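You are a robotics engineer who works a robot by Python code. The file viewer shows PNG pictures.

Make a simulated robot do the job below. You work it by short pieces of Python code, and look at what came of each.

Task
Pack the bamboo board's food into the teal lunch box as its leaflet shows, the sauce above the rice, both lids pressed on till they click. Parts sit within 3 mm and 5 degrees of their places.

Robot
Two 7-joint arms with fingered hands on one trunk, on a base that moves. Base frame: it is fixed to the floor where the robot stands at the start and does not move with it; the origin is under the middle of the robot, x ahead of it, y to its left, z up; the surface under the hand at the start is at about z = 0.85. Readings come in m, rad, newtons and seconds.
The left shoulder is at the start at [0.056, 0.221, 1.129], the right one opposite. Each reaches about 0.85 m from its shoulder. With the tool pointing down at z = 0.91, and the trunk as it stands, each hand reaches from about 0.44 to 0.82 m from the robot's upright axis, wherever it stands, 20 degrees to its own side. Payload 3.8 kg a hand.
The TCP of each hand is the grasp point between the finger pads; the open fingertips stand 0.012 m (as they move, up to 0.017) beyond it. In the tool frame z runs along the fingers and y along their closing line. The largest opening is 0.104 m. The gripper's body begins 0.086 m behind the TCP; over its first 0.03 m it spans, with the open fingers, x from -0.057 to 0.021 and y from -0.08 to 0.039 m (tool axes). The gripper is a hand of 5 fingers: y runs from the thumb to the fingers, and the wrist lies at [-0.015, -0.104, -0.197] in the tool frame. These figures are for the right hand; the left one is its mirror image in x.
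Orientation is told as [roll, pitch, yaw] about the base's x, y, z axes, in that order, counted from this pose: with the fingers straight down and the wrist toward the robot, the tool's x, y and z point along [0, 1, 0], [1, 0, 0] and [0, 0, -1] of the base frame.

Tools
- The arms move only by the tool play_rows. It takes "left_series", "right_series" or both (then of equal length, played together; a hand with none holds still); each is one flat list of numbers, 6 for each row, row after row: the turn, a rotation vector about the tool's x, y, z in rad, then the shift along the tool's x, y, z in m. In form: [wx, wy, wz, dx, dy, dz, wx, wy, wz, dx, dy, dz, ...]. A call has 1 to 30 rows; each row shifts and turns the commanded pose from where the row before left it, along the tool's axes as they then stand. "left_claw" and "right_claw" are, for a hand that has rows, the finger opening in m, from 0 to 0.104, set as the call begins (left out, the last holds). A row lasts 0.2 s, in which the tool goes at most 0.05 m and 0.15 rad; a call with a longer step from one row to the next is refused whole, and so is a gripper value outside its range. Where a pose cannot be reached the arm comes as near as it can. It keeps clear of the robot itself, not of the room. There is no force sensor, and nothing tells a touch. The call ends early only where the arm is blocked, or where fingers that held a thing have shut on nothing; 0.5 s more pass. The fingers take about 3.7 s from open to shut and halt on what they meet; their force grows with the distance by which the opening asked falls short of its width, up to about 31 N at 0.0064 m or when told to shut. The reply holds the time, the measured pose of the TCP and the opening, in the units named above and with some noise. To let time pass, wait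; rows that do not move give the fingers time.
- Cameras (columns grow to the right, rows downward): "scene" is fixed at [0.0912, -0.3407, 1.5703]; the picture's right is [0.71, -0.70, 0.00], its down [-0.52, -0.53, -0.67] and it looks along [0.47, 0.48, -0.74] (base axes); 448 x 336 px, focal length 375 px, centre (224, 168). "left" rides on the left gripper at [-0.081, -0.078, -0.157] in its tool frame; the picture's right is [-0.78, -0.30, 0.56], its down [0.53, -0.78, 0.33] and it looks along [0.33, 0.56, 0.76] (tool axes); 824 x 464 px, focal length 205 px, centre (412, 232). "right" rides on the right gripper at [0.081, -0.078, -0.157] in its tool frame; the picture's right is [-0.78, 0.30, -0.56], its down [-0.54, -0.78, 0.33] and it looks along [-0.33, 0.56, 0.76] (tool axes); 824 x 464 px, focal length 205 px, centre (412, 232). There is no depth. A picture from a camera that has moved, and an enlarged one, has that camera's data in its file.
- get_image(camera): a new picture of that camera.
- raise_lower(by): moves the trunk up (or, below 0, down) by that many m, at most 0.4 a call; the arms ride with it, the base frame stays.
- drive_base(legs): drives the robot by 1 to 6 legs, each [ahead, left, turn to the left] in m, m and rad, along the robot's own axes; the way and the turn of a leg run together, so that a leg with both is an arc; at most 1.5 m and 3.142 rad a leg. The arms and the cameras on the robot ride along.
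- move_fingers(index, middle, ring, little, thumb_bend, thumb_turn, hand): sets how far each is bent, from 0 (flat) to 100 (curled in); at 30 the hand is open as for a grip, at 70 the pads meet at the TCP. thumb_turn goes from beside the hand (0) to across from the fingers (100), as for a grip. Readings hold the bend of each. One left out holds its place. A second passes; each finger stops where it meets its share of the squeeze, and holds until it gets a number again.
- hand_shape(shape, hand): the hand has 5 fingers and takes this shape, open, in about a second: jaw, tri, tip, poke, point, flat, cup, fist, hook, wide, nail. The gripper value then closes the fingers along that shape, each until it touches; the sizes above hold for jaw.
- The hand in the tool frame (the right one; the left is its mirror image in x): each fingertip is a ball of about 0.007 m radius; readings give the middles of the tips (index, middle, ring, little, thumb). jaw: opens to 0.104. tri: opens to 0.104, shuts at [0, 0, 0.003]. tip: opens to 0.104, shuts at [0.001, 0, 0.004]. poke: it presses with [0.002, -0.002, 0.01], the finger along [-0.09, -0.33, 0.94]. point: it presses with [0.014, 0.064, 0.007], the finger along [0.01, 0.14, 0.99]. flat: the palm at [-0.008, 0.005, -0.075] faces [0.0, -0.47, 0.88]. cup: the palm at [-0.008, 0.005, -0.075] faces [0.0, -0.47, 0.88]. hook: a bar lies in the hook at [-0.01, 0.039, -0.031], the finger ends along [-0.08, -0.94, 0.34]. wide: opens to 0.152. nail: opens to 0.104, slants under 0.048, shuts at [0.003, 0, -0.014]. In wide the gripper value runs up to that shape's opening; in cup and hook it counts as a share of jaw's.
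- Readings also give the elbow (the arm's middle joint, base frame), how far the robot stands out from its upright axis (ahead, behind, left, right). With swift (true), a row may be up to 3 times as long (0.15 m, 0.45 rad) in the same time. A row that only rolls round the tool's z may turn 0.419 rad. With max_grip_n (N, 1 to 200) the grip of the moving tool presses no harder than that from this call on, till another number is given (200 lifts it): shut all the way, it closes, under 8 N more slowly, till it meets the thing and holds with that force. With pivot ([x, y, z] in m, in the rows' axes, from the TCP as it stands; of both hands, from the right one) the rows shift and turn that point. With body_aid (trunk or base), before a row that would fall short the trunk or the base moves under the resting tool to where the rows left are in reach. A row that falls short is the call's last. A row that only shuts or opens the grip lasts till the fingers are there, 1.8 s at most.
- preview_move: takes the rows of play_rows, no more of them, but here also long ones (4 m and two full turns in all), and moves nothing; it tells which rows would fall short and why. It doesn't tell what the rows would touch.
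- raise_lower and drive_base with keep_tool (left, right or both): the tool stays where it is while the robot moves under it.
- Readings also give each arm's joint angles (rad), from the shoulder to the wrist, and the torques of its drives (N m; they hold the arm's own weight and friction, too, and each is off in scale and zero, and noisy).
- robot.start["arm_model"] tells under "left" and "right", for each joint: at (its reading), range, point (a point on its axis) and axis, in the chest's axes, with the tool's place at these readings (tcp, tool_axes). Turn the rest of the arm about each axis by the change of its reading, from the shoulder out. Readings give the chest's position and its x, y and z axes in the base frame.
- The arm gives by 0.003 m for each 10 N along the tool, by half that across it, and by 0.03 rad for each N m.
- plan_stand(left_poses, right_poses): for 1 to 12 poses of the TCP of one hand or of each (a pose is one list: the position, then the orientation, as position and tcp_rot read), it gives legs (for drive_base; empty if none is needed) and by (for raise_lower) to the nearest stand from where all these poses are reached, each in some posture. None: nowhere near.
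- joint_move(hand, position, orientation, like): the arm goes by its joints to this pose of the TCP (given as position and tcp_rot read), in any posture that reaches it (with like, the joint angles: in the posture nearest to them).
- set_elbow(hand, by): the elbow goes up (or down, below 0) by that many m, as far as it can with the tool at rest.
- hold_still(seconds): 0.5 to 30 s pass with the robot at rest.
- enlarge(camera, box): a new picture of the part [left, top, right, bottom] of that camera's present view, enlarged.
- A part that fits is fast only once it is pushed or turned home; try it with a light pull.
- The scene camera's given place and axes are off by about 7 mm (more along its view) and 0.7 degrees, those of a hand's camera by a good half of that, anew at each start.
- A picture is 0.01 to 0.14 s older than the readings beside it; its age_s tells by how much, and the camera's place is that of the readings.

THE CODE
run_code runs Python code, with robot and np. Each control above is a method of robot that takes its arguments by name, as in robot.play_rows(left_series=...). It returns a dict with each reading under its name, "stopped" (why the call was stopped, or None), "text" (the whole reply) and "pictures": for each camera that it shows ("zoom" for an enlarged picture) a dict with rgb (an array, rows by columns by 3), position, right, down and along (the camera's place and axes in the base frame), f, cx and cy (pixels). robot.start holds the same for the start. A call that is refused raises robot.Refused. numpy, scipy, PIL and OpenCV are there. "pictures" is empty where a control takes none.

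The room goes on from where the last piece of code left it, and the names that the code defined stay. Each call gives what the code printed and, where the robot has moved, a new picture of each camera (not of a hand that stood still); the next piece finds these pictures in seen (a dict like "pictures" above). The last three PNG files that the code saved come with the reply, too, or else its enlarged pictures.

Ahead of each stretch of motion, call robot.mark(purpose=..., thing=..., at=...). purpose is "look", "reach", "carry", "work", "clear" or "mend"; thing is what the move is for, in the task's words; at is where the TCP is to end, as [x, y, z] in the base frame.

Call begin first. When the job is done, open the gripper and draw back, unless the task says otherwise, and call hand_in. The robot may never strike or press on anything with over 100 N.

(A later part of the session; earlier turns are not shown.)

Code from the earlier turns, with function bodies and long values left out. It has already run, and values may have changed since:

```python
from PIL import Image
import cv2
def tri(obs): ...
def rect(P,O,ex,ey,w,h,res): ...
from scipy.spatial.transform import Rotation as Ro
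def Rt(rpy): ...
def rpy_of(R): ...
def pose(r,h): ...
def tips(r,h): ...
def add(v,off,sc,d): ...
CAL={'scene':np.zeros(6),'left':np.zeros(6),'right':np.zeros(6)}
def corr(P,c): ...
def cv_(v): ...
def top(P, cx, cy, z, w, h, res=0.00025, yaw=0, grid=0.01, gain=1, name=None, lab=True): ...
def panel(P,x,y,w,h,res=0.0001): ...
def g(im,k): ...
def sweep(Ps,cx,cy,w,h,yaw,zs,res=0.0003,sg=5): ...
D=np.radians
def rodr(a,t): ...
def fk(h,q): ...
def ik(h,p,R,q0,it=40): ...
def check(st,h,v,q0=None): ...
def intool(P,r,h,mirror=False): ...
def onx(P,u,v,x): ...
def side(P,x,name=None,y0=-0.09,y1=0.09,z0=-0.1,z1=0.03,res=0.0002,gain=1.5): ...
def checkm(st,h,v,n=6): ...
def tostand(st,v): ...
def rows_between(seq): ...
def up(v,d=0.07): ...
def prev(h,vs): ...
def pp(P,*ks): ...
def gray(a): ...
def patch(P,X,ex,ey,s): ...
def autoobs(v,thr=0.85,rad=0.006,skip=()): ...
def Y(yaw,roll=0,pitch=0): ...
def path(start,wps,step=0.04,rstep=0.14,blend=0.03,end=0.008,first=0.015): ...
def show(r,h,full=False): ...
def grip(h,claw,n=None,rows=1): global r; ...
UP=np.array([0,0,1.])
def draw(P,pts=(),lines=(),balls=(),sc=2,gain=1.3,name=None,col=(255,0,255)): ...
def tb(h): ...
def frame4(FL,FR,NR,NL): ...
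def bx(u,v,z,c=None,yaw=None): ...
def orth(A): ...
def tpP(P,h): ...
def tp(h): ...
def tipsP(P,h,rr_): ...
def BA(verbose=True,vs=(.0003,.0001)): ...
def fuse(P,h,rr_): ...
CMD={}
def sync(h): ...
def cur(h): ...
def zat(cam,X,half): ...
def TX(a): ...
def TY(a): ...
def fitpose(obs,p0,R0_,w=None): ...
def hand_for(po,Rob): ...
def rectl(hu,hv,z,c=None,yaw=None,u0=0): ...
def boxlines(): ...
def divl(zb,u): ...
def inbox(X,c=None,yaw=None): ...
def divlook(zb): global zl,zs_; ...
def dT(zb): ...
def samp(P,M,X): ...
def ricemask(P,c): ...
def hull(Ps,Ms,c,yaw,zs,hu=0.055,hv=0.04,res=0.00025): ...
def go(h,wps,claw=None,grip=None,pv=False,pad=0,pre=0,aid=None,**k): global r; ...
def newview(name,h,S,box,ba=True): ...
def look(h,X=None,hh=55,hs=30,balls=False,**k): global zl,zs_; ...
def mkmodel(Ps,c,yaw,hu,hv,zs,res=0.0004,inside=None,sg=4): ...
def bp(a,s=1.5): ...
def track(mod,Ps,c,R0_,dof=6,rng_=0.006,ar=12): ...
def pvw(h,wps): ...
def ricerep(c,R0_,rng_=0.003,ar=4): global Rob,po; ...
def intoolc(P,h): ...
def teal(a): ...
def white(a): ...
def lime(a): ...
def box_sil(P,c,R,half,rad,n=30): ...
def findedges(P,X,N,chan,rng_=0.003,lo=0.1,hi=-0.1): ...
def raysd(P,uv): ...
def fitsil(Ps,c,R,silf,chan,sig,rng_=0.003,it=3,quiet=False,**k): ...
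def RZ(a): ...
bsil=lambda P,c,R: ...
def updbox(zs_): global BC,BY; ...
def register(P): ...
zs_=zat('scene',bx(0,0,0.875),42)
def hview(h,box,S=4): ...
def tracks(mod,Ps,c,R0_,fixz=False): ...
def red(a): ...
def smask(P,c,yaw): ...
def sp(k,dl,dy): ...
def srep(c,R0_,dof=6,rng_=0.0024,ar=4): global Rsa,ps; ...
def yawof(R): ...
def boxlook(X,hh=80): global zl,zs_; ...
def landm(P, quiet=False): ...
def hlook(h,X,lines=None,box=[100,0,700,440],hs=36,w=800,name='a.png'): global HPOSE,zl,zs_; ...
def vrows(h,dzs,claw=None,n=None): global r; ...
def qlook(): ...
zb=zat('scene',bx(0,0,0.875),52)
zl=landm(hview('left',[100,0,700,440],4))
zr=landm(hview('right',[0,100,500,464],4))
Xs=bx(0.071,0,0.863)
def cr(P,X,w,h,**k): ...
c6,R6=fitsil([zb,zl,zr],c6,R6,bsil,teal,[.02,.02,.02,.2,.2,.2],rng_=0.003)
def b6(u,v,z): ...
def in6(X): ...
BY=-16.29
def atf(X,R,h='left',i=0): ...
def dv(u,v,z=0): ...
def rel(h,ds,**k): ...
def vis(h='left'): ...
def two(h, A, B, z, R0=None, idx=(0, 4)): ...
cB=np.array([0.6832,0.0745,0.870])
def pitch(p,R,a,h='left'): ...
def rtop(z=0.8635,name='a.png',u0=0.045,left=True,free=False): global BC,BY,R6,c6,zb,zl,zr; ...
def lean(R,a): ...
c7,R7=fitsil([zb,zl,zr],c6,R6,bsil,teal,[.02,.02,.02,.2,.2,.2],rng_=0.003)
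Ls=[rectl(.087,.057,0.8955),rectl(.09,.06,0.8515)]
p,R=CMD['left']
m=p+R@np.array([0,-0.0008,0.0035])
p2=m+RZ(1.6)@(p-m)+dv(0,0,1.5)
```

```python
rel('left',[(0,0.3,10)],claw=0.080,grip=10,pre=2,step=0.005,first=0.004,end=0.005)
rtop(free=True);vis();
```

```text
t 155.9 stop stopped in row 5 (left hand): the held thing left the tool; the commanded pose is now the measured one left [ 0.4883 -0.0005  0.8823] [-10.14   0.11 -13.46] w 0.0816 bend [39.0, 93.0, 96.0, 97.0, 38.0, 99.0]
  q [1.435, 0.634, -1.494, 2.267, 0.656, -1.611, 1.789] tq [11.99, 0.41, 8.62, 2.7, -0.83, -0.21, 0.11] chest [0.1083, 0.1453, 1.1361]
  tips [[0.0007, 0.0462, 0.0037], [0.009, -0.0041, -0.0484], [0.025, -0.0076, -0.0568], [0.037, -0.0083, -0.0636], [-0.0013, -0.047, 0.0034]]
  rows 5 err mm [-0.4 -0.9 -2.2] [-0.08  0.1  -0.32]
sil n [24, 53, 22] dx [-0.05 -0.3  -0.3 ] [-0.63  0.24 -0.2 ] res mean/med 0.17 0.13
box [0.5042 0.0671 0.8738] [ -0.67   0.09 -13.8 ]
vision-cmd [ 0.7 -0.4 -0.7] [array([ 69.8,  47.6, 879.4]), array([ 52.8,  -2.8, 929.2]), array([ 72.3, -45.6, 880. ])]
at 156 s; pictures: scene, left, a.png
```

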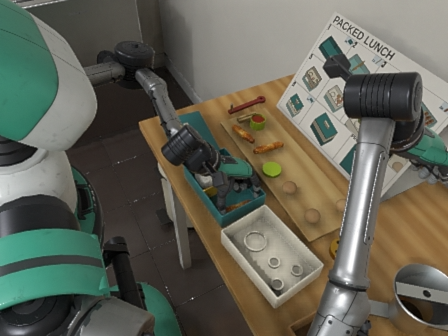

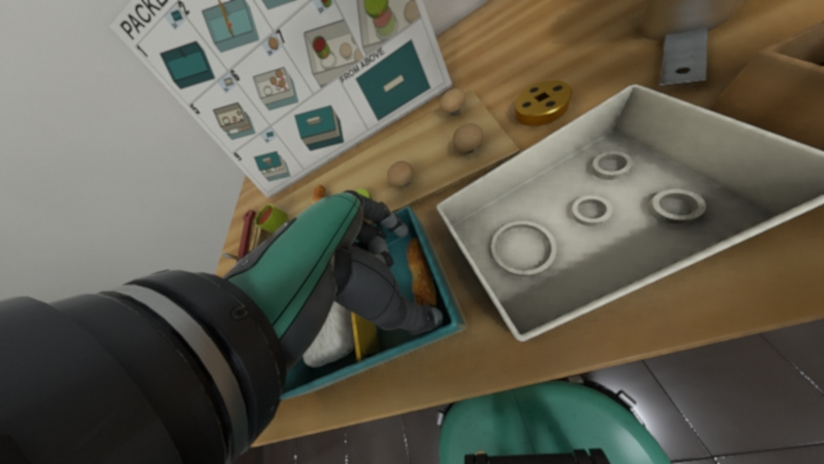

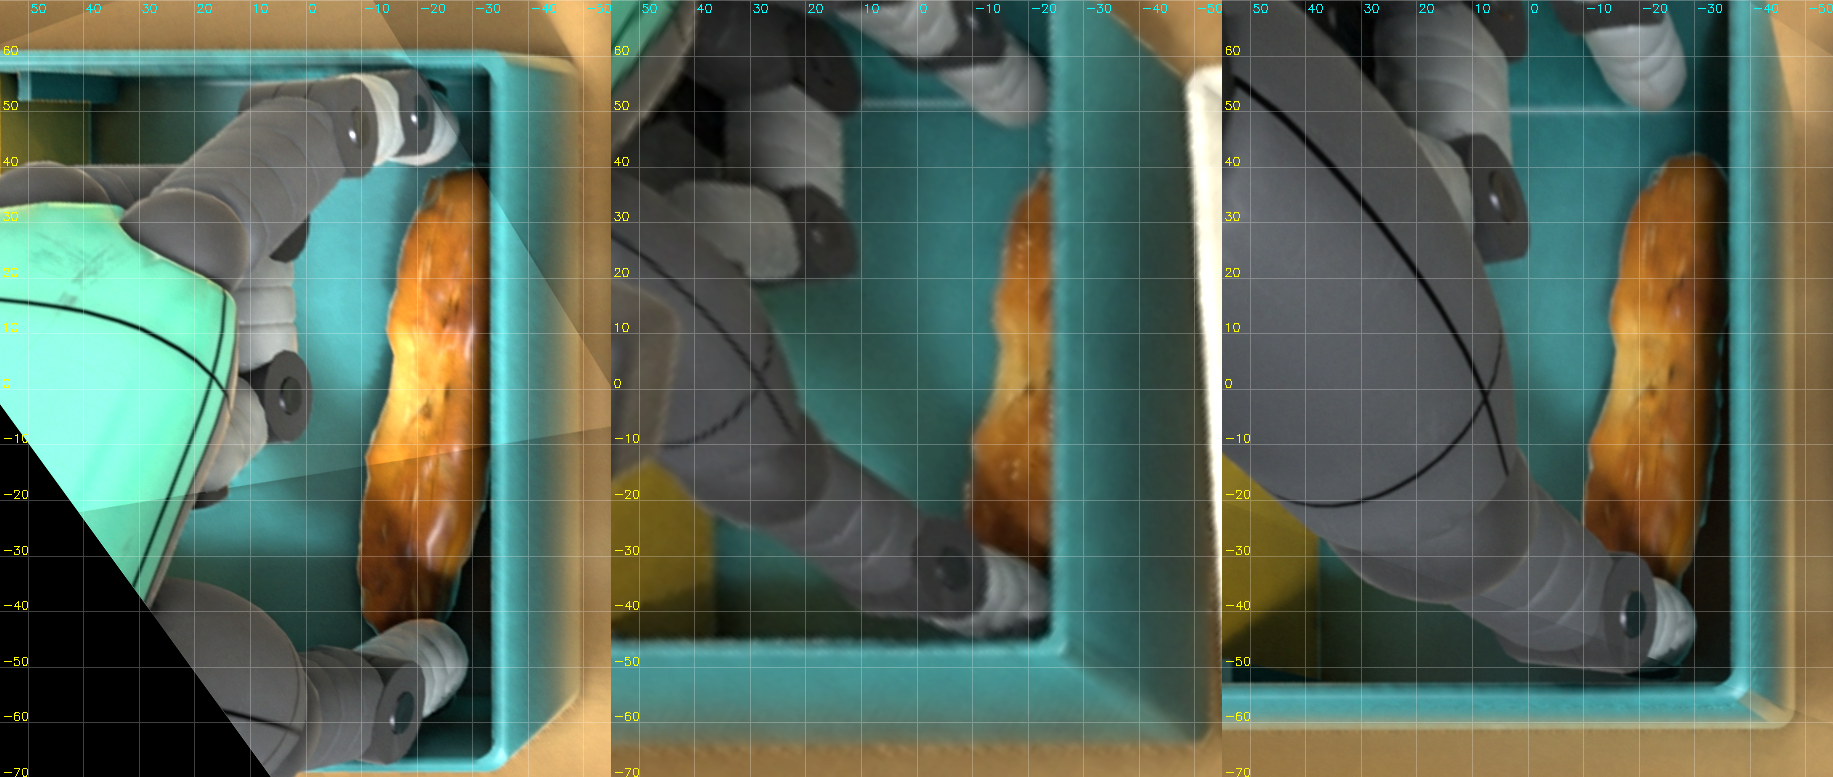

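```python
OFF=np.array([0.0002,-0.0008,-0.0006])
p,R=CMD['left'];Rn=Y(BY+17);tth=np.array([0,-0.0477,0.0032])
pa=bx(0.0495,-0.0452,0.882)-Rn@tth-OFF
robot.mark(purpose='mend',thing='sausage',at=(pa-UP*0.0145).tolist())
go('left',[(p+UP*0.003,R),(pa,Rn),(pa-UP*0.0145,Rn)],step=0.01,first=0.006,end=0.004,blend=0.003)
rtop();vis();
```

```text
t 157.8 stop None left [0.4974 0.0333 0.8707] [0.06 0.06 3.21] w 0.0826 bend [39.0, 93.0, 95.0, 96.0, 37.0, 99.0]
  q [1.559, 0.522, -1.62, 2.183, 0.801, -1.866, 2.032] tq [11.79, 0.07, 8.54, 2.59, -0.68, -0.6, 0.02] chest [0.1082, 0.1454, 1.1362]
  tips [[-0.0011, 0.0473, 0.0039], [0.0092, -0.0045, -0.0476], [0.0249, -0.0074, -0.0566], [0.0365, -0.0082, -0.0617], [-0.0002, -0.0483, 0.0027]]
  rows 7 err mm [ 1.6  0.1 -0.5] [ 0.05  0.02 -0.06]
sil n [23, 52, 70] dx [0.01 0.49 0.  ] [-0.   -0.    0.21] res mean/med -0.1 0.2
box [0.5042 0.0676 0.8741] [ -0.    -0.   -13.59]
vision-cmd [ 0.8 -0.3  0. ] [array([ 22.9,  46.5, 867.4]), array([ 27.9,  -6.1, 918.9]), array([ 49.5, -45.3, 868.6])]
at 158 s; pictures: scene, left, a.png
```

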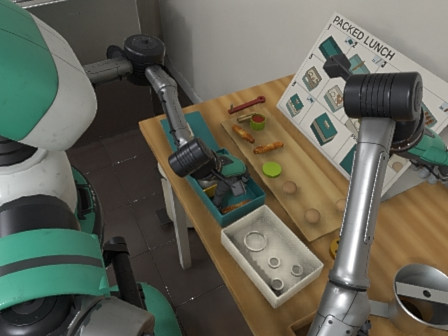

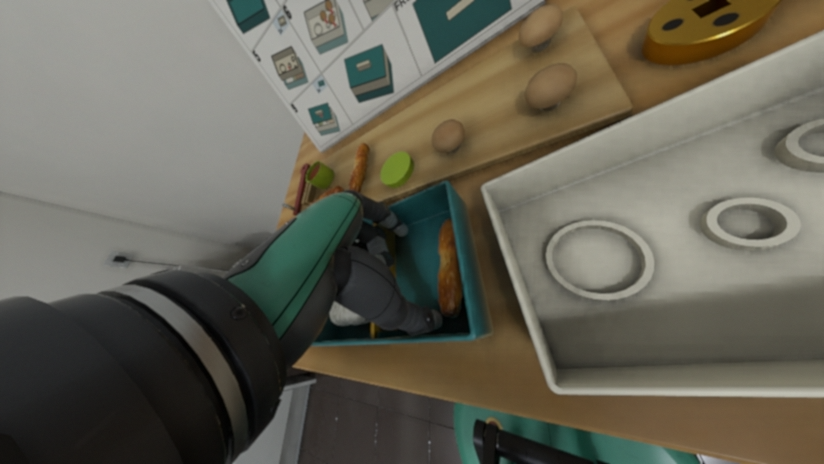

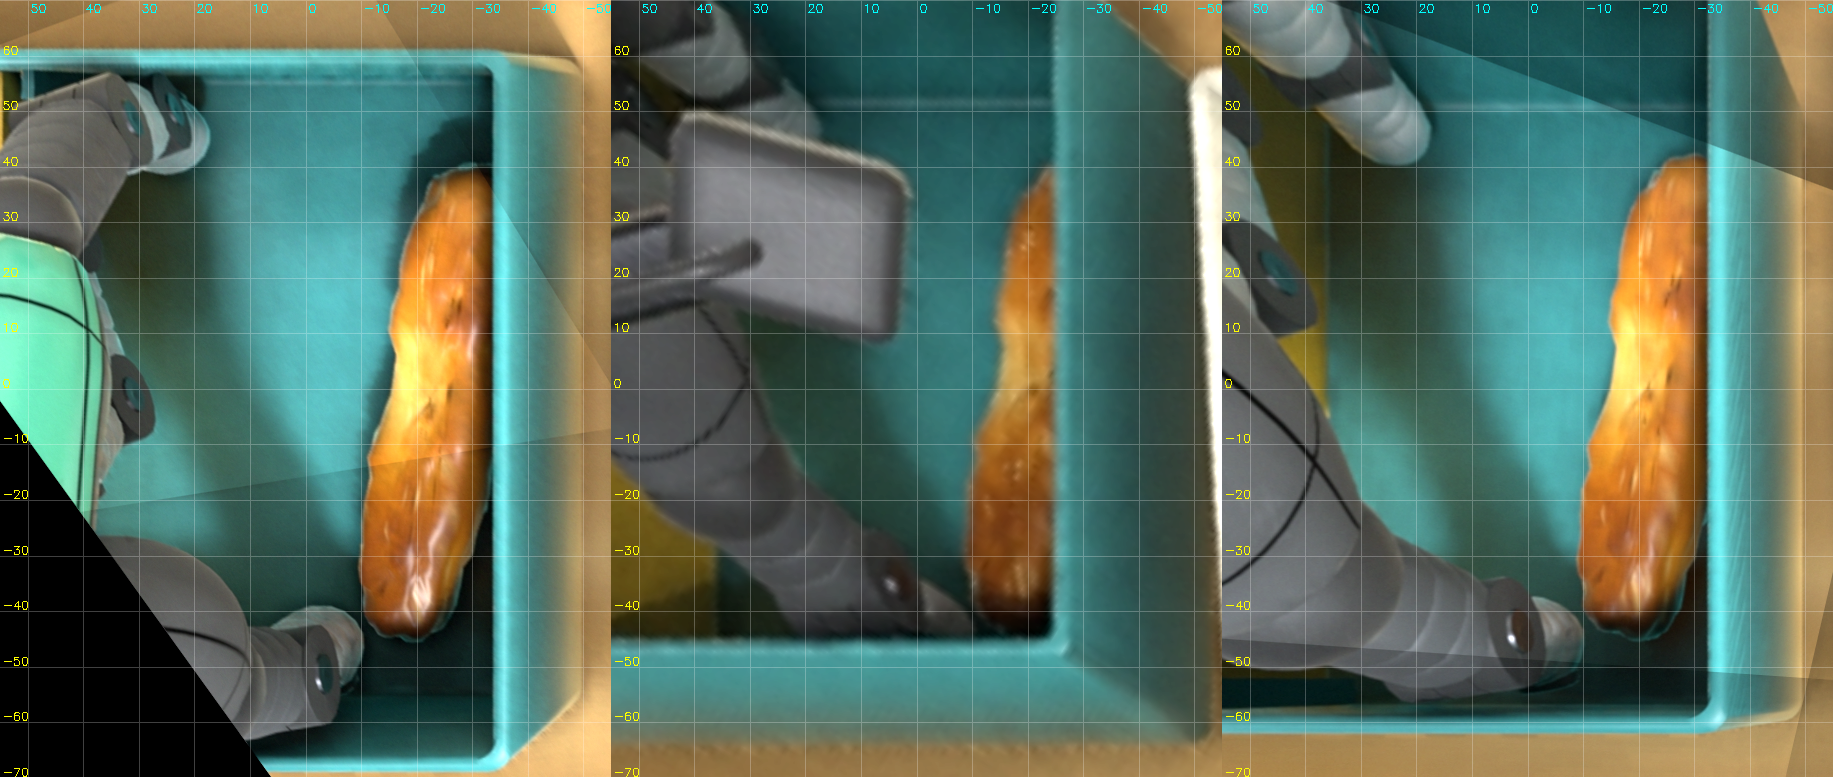

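```python
p,R=CMD['left'];m=p+R@np.array([0,0.0477,0.004])
p2=m+RZ(5.6)@(p-m)+dv(0,0.8,-0.7)
robot.mark(purpose='mend',thing='sausage',at=p2.tolist())
go('left',[(p2,RZ(5.6)@R)],rstep=0.034)
rtop();vis();
```

```text
t 158.9 stop None left [0.4978 0.0287 0.8718] [-0.17  0.06  8.88] w 0.0826 bend [39.0, 93.0, 95.0, 96.0, 37.0, 99.0]
  q [1.634, 0.466, -1.677, 2.133, 0.888, -1.874, 2.159] tq [12.46, -0.13, 8.44, 1.5, -0.63, -0.62, -0.03] chest [0.1092, 0.1445, 1.1366]
  tips [[-0.0011, 0.0473, 0.0039], [0.0092, -0.0045, -0.0476], [0.0249, -0.0074, -0.0566], [0.0365, -0.0082, -0.0617], [-0.0002, -0.0495, 0.0026]]
  rows 3 err mm [-0.1 -0.2  0.9] [-0.09 -0.03  0.06]
sil n [19, 50, 67] dx [-0.05 -0.11  0.  ] [-0.    0.    0.05] res mean/med -0.07 0.23
box [0.5041 0.0675 0.8741] [ -0.    -0.   -13.54]
vision-cmd [ 0.4 -0.7  0.7] [array([ 23.2,  47. , 867.5]), array([ 33.3,  -4.9, 918.9]), array([ 59.1, -42.9, 868.7])]
at 159 s; pictures: scene, left, a.png
```

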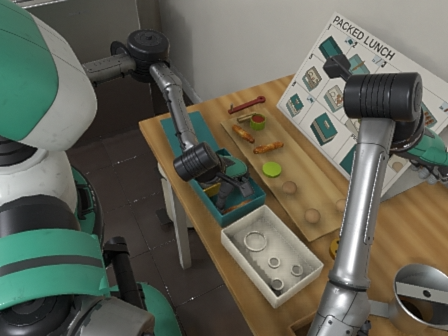

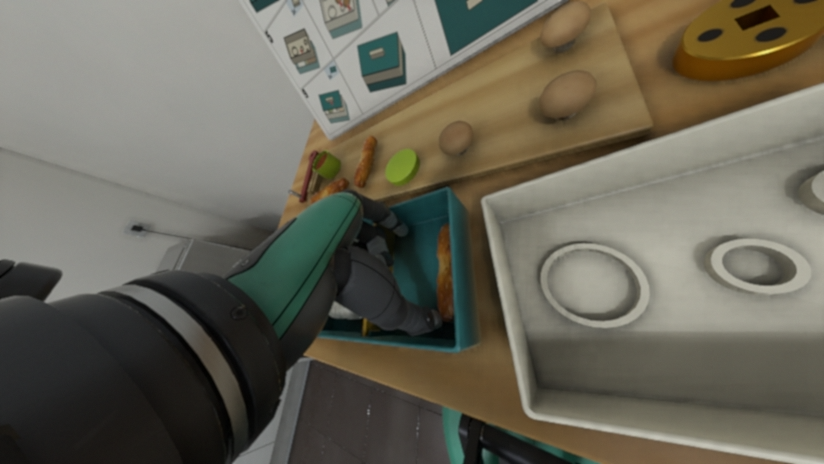

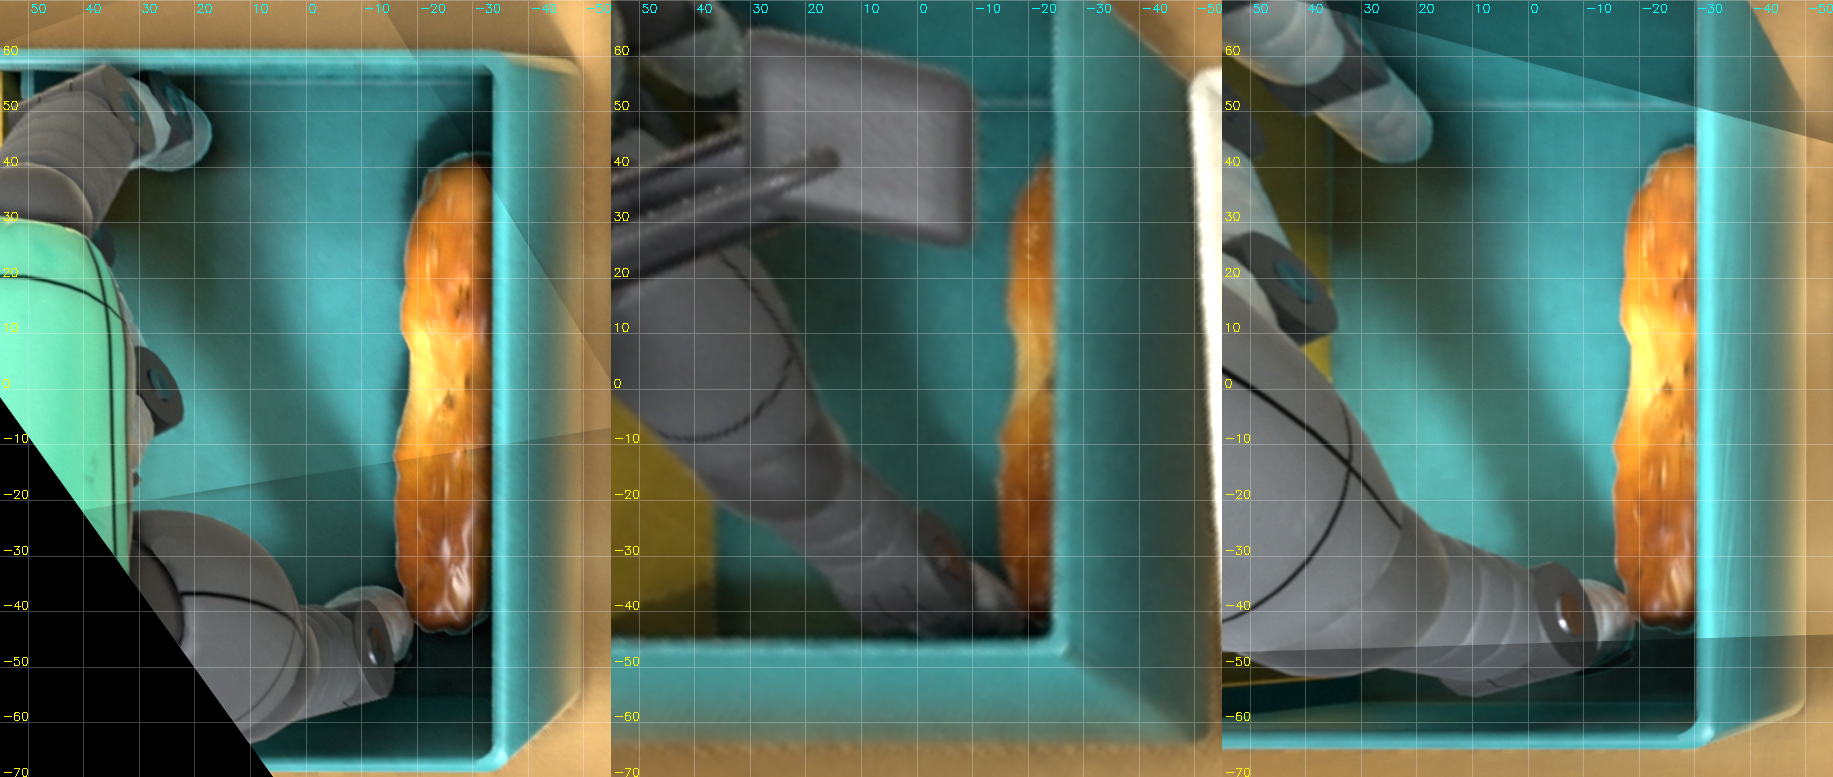

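```python
p,R=CMD['left'];m=p+R@np.array([0,0.0477,0.004])
p2=m+RZ(-1)@(p-m);R2=RZ(-1)@R
robot.mark(purpose='clear',thing='sausage',at=(p2+UP*0.04).tolist())
go('left',[(p2+UP*0.004,R2),(p2+UP*0.04,RZ(-4)@R2)],step=0.02,first=0.008,end=0.02,blend=0.002)
RB=Y(-26.3);pB=np.array([0.6832,0.0745,0.875])+RZ(-25.3)@[0,-0.00085,0]
robot.mark(purpose='reach',thing='sausage',at=pB.tolist())
go('left',[(p2+[0.015,0,0.062],RZ(-10)@R2),(pB+[-0.01,0,0.05],RB),(pB+UP*0.018,RB)],claw=0.094,first=0.025)
rtop(u0=-0.04,z=0.881,left=False,name='b.png')
zl=landm(hview('left',[100,0,700,440],4));ph,Rh=tpP(corr(zl,-CAL['left']),'left');print((ph-CMD['left'][0])*1000,(cur('left')[0]-CMD['left'][0])*1000)
draw(zat('left',cur('left')[0],70),sc=1.8,gain=1.3,name='a.png');
```

```text
t 160.1 stop None left [0.497  0.0291 0.91  ] [-0.11 -0.23  3.95] w 0.0826 bend [39.0, 93.0, 95.0, 96.0, 37.0, 99.0]
  q [1.82, 0.492, -1.716, 2.183, 1.028, -1.794, 2.115] tq [13.25, 0.5, 8.67, 0.89, -0.59, -0.52, -0.02] chest [0.1093, 0.1447, 1.1361]
  tips [[-0.0011, 0.0473, 0.0039], [0.0092, -0.0045, -0.0476], [0.0249, -0.0074, -0.0566], [0.0365, -0.0082, -0.0617], [0.0001, -0.0485, 0.0026]]
  rows 4 err mm [-0.1 -0.  -0.9] [-0.09 -0.19  0.16]
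t 162.3 stop None left [0.6835 0.0759 0.8929] [  0.23  -0.17 -26.53] w 0.0948 bend [33.0, 93.0, 95.0, 96.0, 33.0, 98.0]
  q [1.799, 0.878, -1.761, 1.857, 0.998, -1.066, 1.093] tq [13.62, -0.51, 9.6, 0.27, -0.61, 0.27, 0.04] chest [0.1096, 0.1459, 1.1353]
  tips [[-0.0001, 0.0535, 0.0041], [0.0092, -0.0045, -0.0476], [0.0249, -0.0074, -0.0566], [0.0365, -0.0082, -0.0617], [-0.0003, -0.055, 0.0026]]
  rows 9 err mm [1.3 2.  0.1] [ 0.12 -0.23 -0.18]
sil n [66, 50] dx [ 0.19 -0.7   0.  ] [-0.   -0.   -0.08] res mean/med 0.12 0.27
box [0.5043 0.0668 0.8741] [ -0.    -0.   -13.62]
landmarks 9 [ 0.25  0.72  0.46  0.37 -0.45  0.5 ]
[ 1.5064  1.2901 -0.4062] [1.2677 1.9609 0.0996]
at 162 s; pictures: scene, left, b.png, a.png
```

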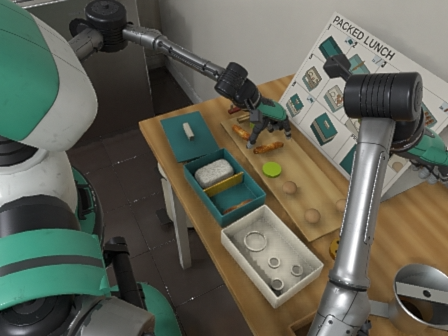

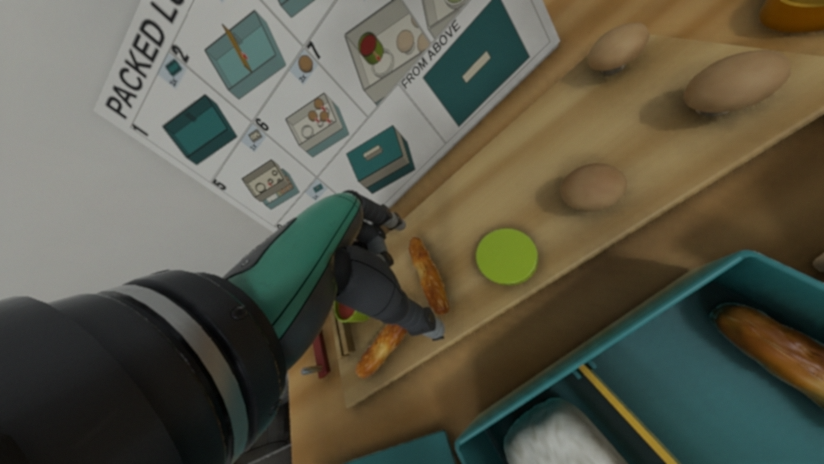

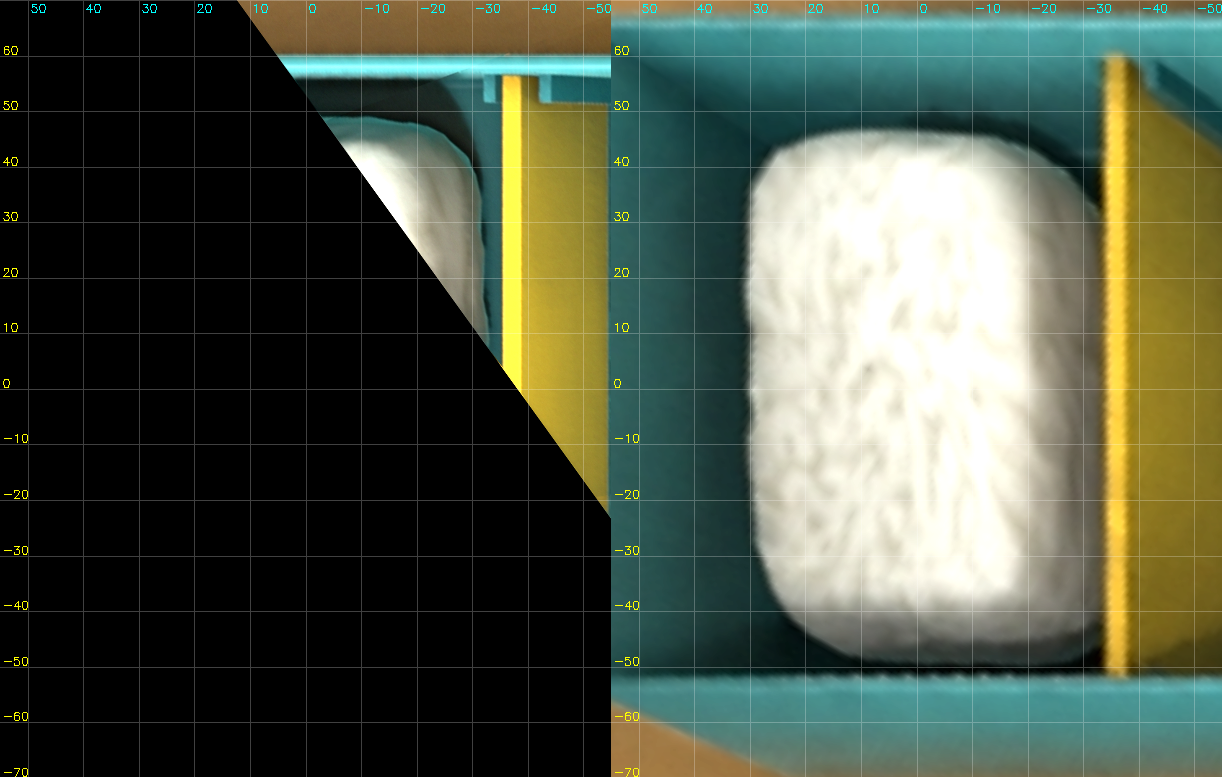

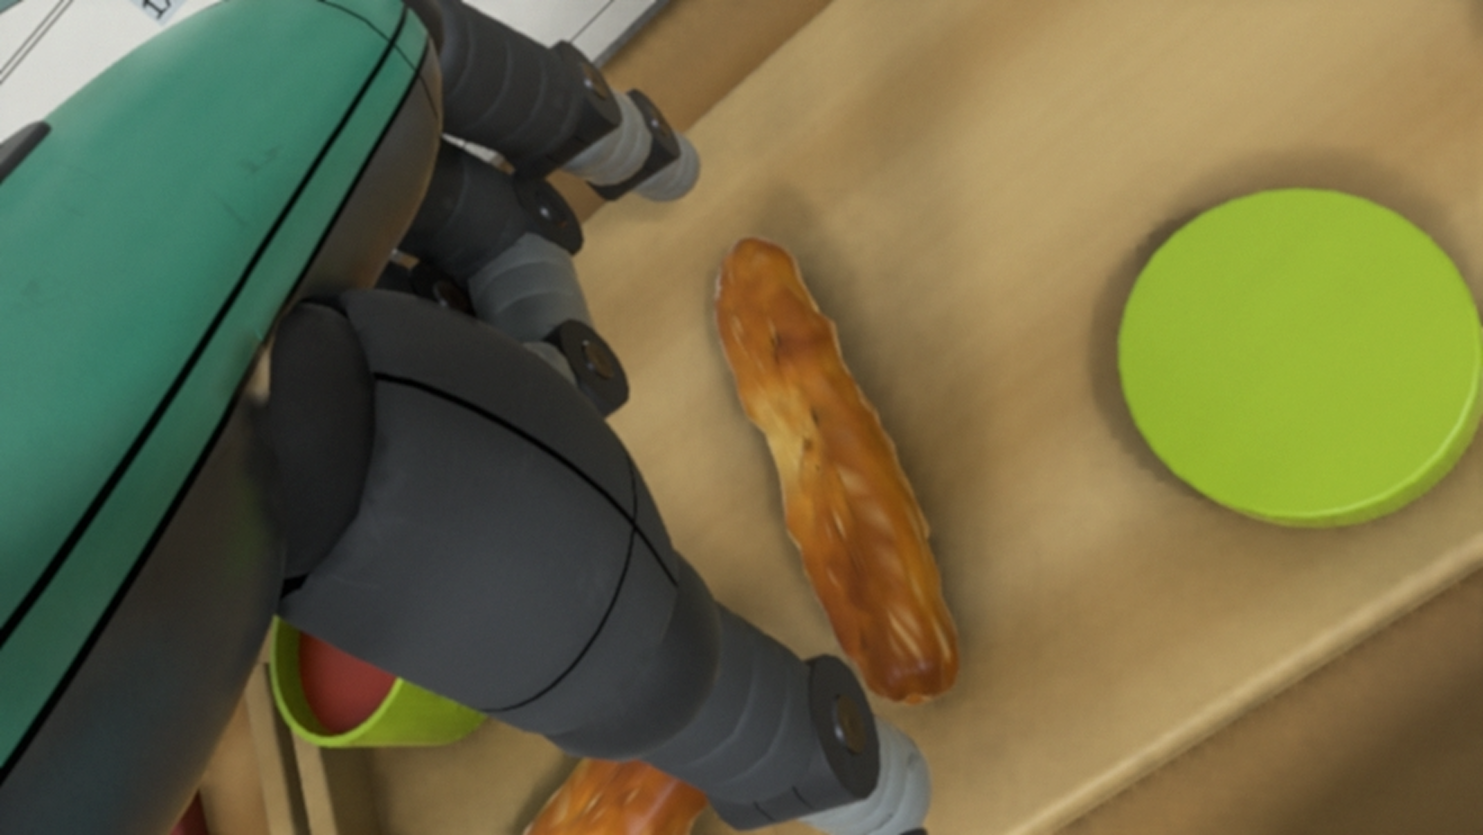

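```python
def stop_(c,yaw,z,name='a.png',w=0.07):
    global zl,zr,zs_
    zs_=zat('scene',c,28);zr=landm(hview('right',[0,60,420,400],4),True);zl=landm(hview('left',[100,0,700,440],4),True)
    Image.fromarray(np.hstack([top(P,c[0],c[1],z,w,0.14,res=0.00015,yaw=D(yaw),gain=1.4) for P in (zr,zs_,zl)])).save(name)
    ph,Rh=tpP(corr(zl,-CAL['left']),'left');print('vis-cmd',((ph-CMD['left'][0])*1000).round(1))
    for y in (0.05,-0.05): X=ph+Rh@[0,y,0.0035];print((RZ(-yaw)@(X-[c[0],c[1],0])*1000).round(1))
go('left',[(pB-[0.0012,0.0013,-0.0005],RB)],step=0.008,first=0.008,end=0.003)
stop_(cB,-25.3,0.871)
```

```text
t 163.7 stop None left [0.6812 0.0733 0.8749] [  0.17  -0.23 -26.41] w 0.0948 bend [33.0, 93.0, 95.0, 96.0, 33.0, 98.0]
  q [1.765, 0.867, -1.77, 1.852, 0.956, -1.049, 1.121] tq [14.27, 0.45, 10.08, 0.89, -0.54, 0.13, 0.03] chest [0.1095, 0.1459, 1.1354]
  tips [[-0.0001, 0.0535, 0.0041], [0.0092, -0.0045, -0.0476], [0.0249, -0.0074, -0.0566], [0.0365, -0.0082, -0.0617], [-0.0003, -0.055, 0.0026]]
  rows 4 err mm [ 0.4  1.2 -0.7] [ 0.1  -0.28 -0.14]
vis-cmd [ 0.4 -0.1 -0.2]
[ 49.9  -3.5 872. ]
[-50.1  -1.4 871.6]
at 164 s; pictures: scene, left, a.png
```

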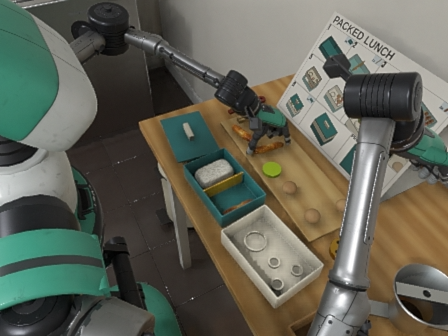

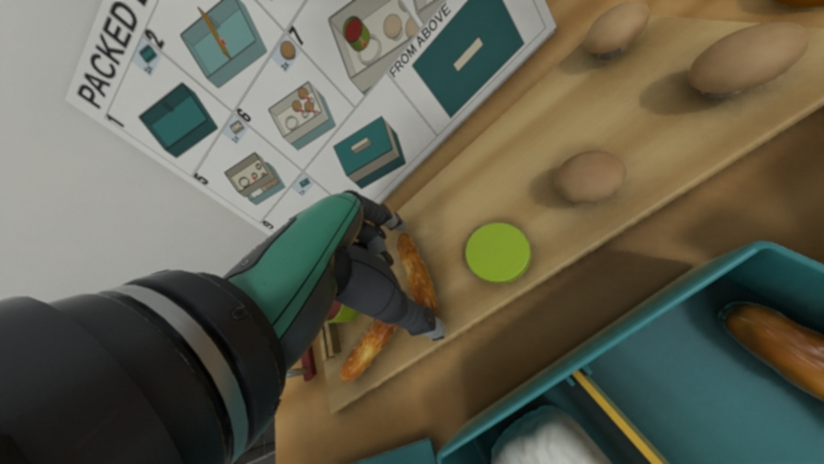

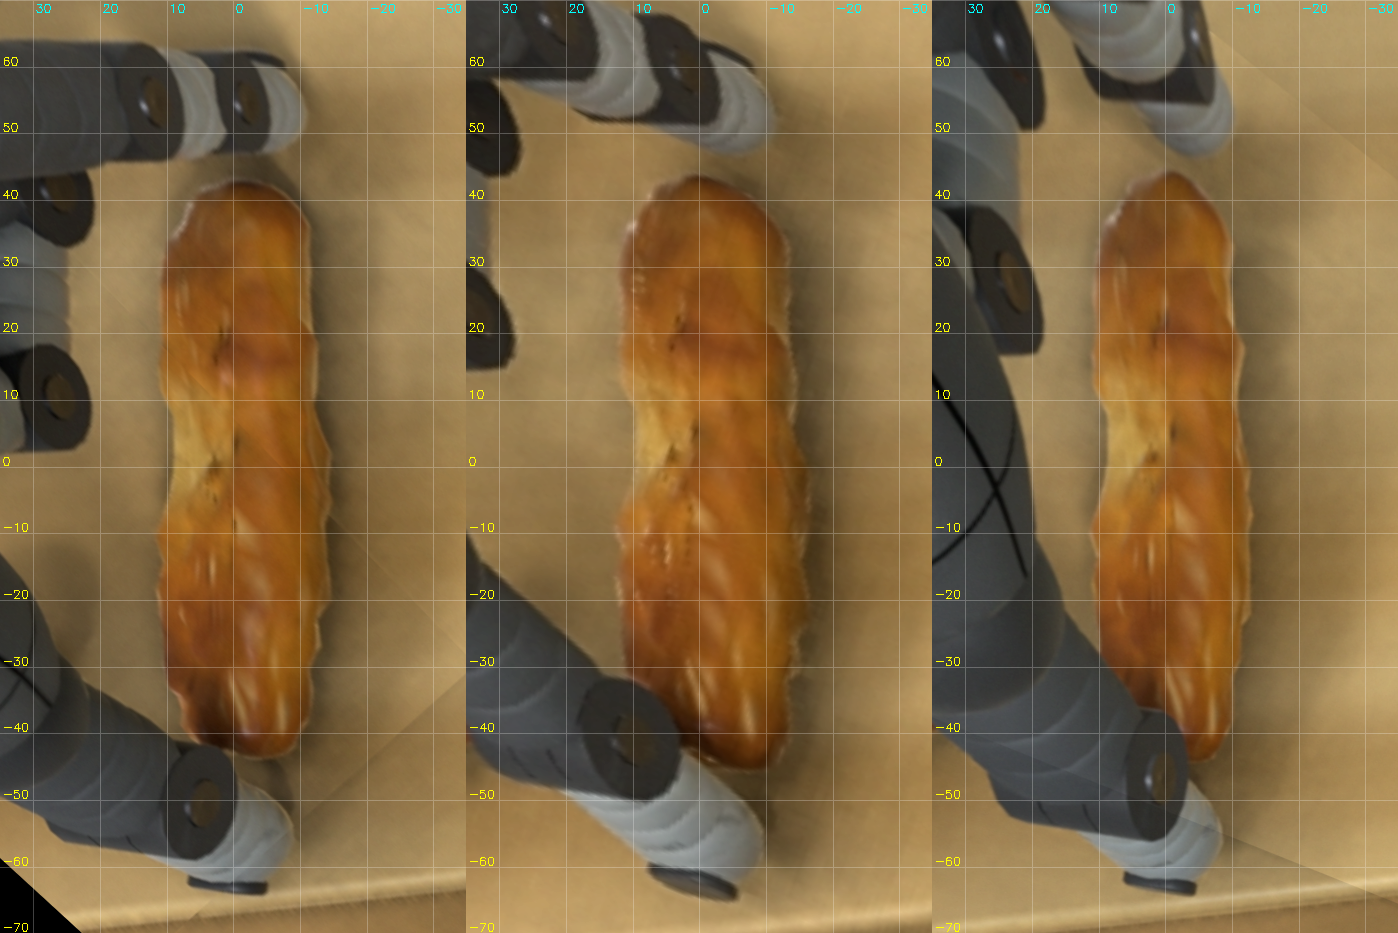

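```python
p,R=CMD['left']
go('left',[(p+RZ(-25.3)@[0,0.0018,-0.0007],RZ(0.8)@R)])
grip('left',0.070,3)
stop_(cB,-25.3,0.871,name='b.png')
```

```text
t 164.5 stop None left [0.6831 0.0739 0.8755] [  0.29  -0.11 -25.32] w 0.0948 bend [33.0, 93.0, 95.0, 96.0, 33.0, 98.0]
  q [1.763, 0.866, -1.77, 1.852, 0.948, -1.059, 1.14] tq [14.51, -0.26, 9.94, 0.65, -0.52, 0.11, -0.02] chest [0.1095, 0.1459, 1.1354]
  tips [[-0.0001, 0.0535, 0.0041], [0.0092, -0.0045, -0.0476], [0.0249, -0.0074, -0.0566], [0.0365, -0.0082, -0.0617], [-0.0003, -0.055, 0.0026]]
  rows 1 err mm [-0.1 -0.1  0.8] [ 0.18 -0.24  0.15]
t 165.6 stop None left [0.6831 0.0737 0.8754] [  0.29  -0.11 -25.32] w 0.0801 bend [39.0, 97.0, 98.0, 99.0, 39.0, 99.0]
  q [1.763, 0.866, -1.77, 1.852, 0.948, -1.059, 1.14] tq [13.97, 0.04, 9.64, 1.09, -0.6, 0.13, 0.05] chest [0.1095, 0.1459, 1.1354]
  tips [[-0.0008, 0.0459, 0.0043], [0.0085, -0.0041, -0.0533], [0.025, -0.0064, -0.0598], [0.0371, -0.0077, -0.0659], [0.0002, -0.0483, 0.0029]]
vis-cmd [-0.1 -0.9  0. ]
[ 49.8  -1.6 871.4]
[-50.2  -1.5 871.2]
at 166 s; pictures: scene, left, b.png
```

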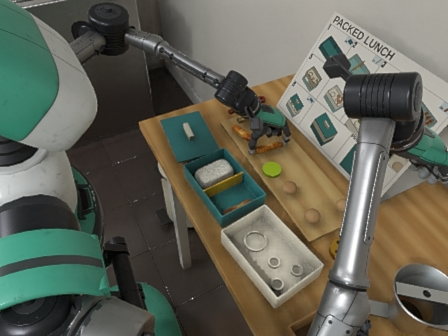

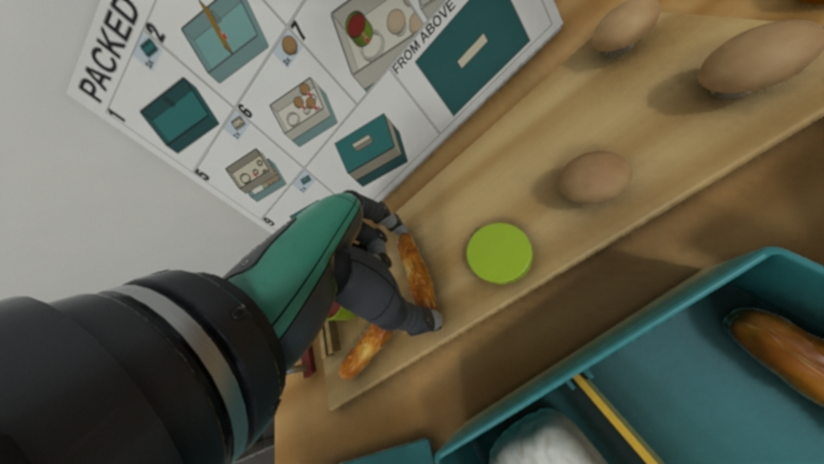

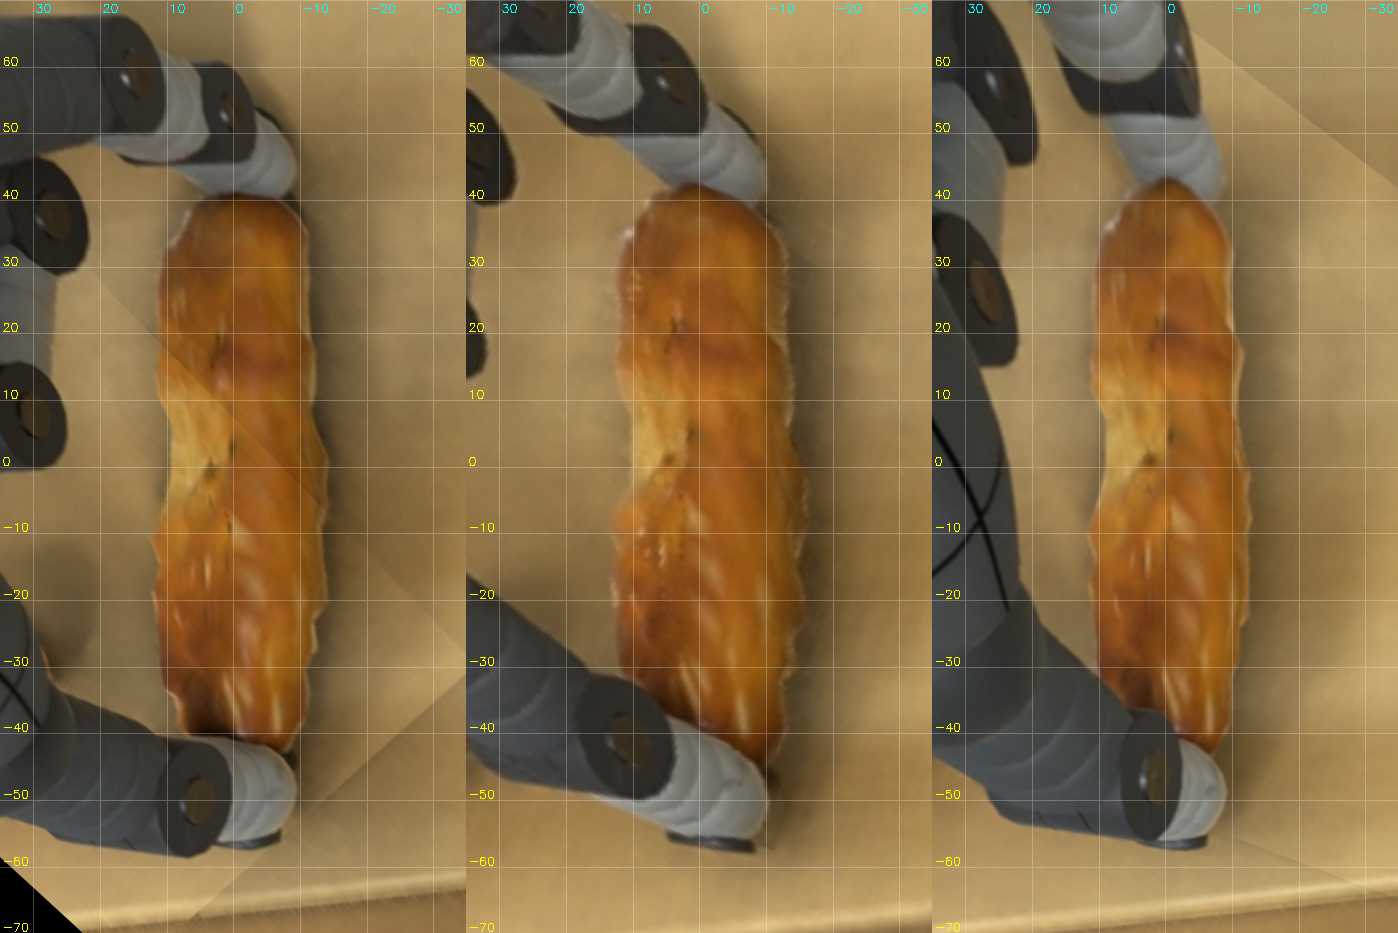

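```python
p,R=CMD['left'];Rn=Y(BY+0.8);pn=bx(0.0467,0.0018,0.8775)
robot.mark(purpose='carry',thing='sausage',at=pn.tolist())
go('left',[(p+UP*0.05,R),(pn+UP*0.055,Rn),(pn+UP*0.032-OFF,Rn)],step=0.03,first=0.006,end=0.006)
rtop(z=0.905);vis();
```

```text
t 168.9 stop None left [0.4939 0.0226 0.91  ] [ -0.11   0.29 -12.95] w 0.0799 bend [39.0, 97.0, 98.0, 99.0, 39.0, 99.0]
  q [1.829, 0.581, -1.73, 2.246, 0.948, -1.609, 1.852] tq [12.29, -0.64, 8.57, 0.89, -0.78, -0.4, 0.06] chest [0.1076, 0.1456, 1.1354]
  tips [[-0.0008, 0.0459, 0.0043], [0.0085, -0.0041, -0.0533], [0.025, -0.0064, -0.0598], [0.0371, -0.0077, -0.0659], [0.0002, -0.0483, 0.0029]]
  rows 14 err mm [ 0.2  0.2 -0.1] [-0.04  0.22 -0.12]
sil n [30, 50, 30] dx [-0.06  0.28  0.  ] [-0. -0. -0.] res mean/med 0.13 0.26
box [0.5043 0.0671 0.8741] [ -0.    -0.   -13.62]
vision-cmd [ 0.8 -0.4 -0.9] [array([ 46.7,  48.3, 904.8]), array([ 37.9,  -1.5, 962.5]), array([ 46.7, -45.9, 906.5])]
at 169 s; pictures: scene, left, a.png
```

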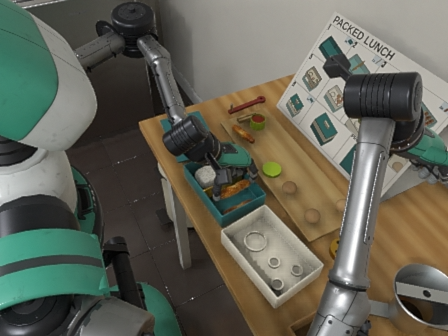

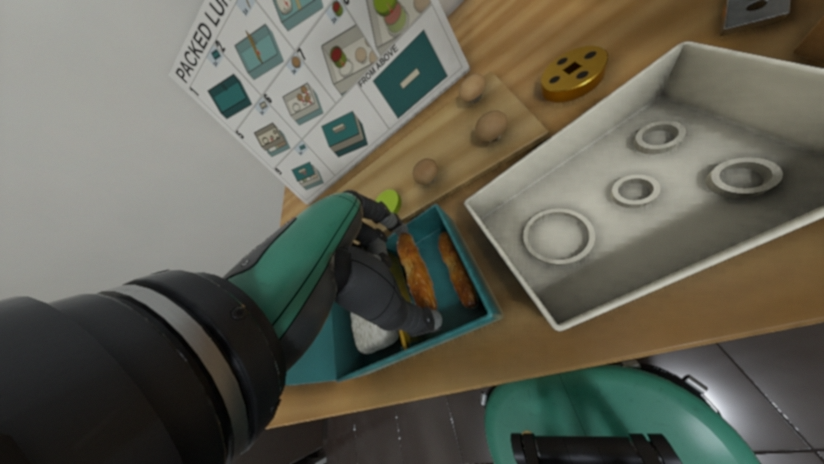

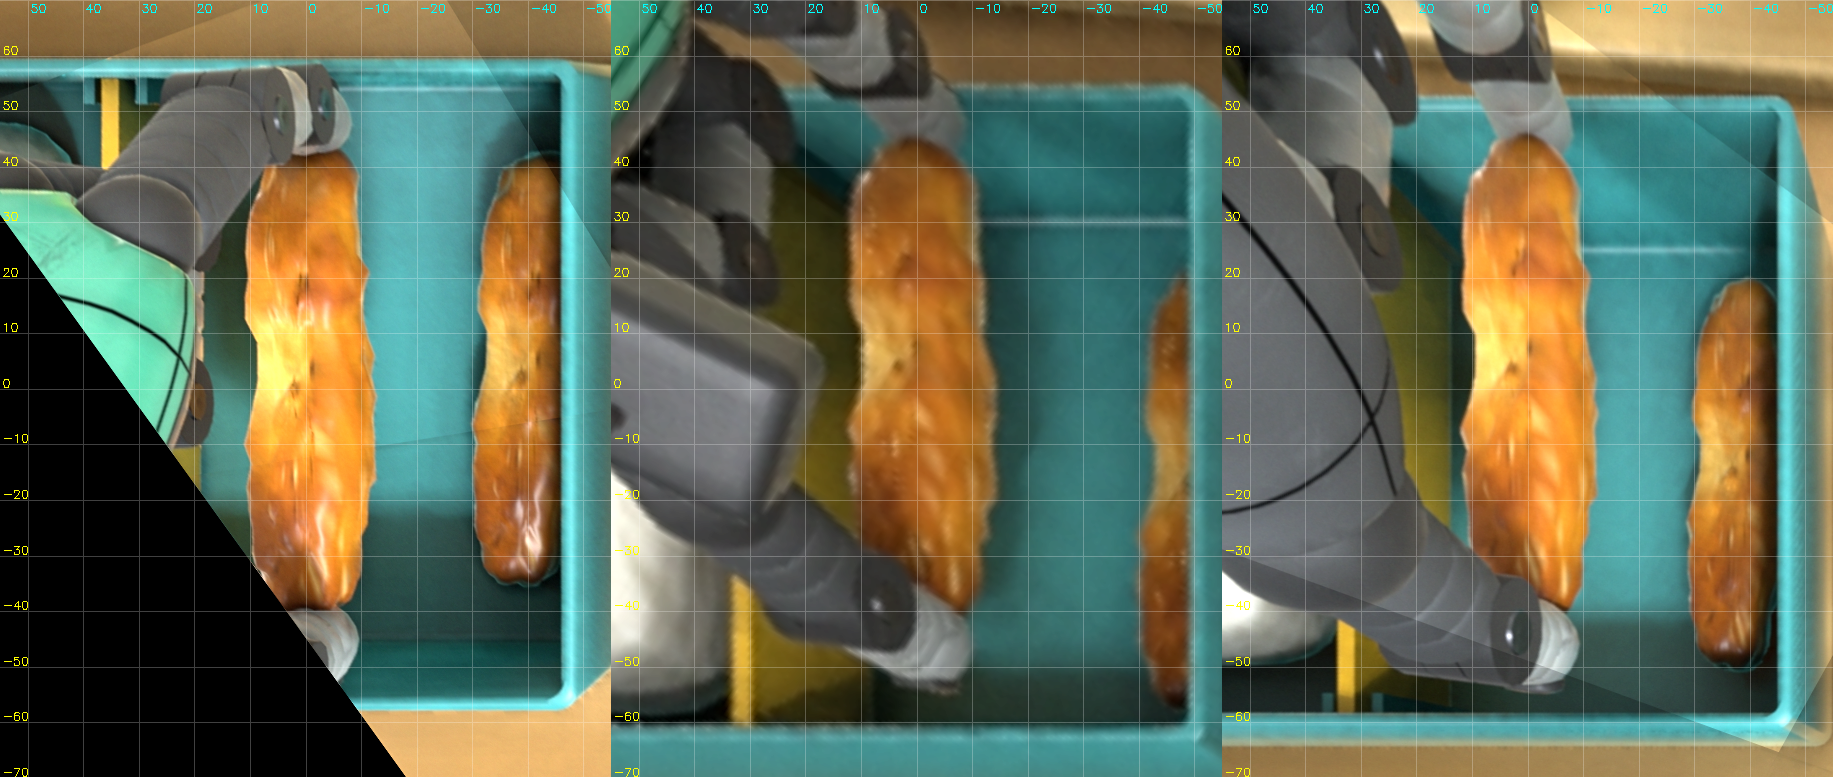

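```python
rel('left',[(0.3,-1.0,-4),(0,0,-26.5)],step=0.009,blend=0.002,first=0.005,end=0.003)
rtop(z=0.874);vis();
```

```text
t 170.3 stop None left [0.4947 0.0223 0.8802] [ -0.11   0.29 -12.95] w 0.0798 bend [39.0, 97.0, 98.0, 99.0, 39.0, 99.0]
  q [1.775, 0.572, -1.778, 2.238, 0.867, -1.588, 1.88] tq [11.48, -0.18, 7.95, 1.59, -0.6, -0.38, 0.07] chest [0.1076, 0.1454, 1.1354]
  tips [[-0.0008, 0.0459, 0.0043], [0.0085, -0.0041, -0.0533], [0.025, -0.0064, -0.0598], [0.0371, -0.0077, -0.0659], [0.0002, -0.0483, 0.0029]]
  rows 6 err mm [0.9 0.6 1. ] [-0.07  0.25 -0.16]
sil n [29, 51, 30] dx [0.06 0.06 0.  ] [-0.    0.   -0.09] res mean/med 0.12 0.22
box [0.5043 0.0671 0.8741] [ -0.    -0.   -13.71]
vision-cmd [0.5 0.2 0.7] [array([ 46.6,  46.9, 875.8]), array([ 37.8,  -3. , 933.6]), array([ 46.7, -47.3, 877.6])]
at 170 s; pictures: scene, left, a.png
```

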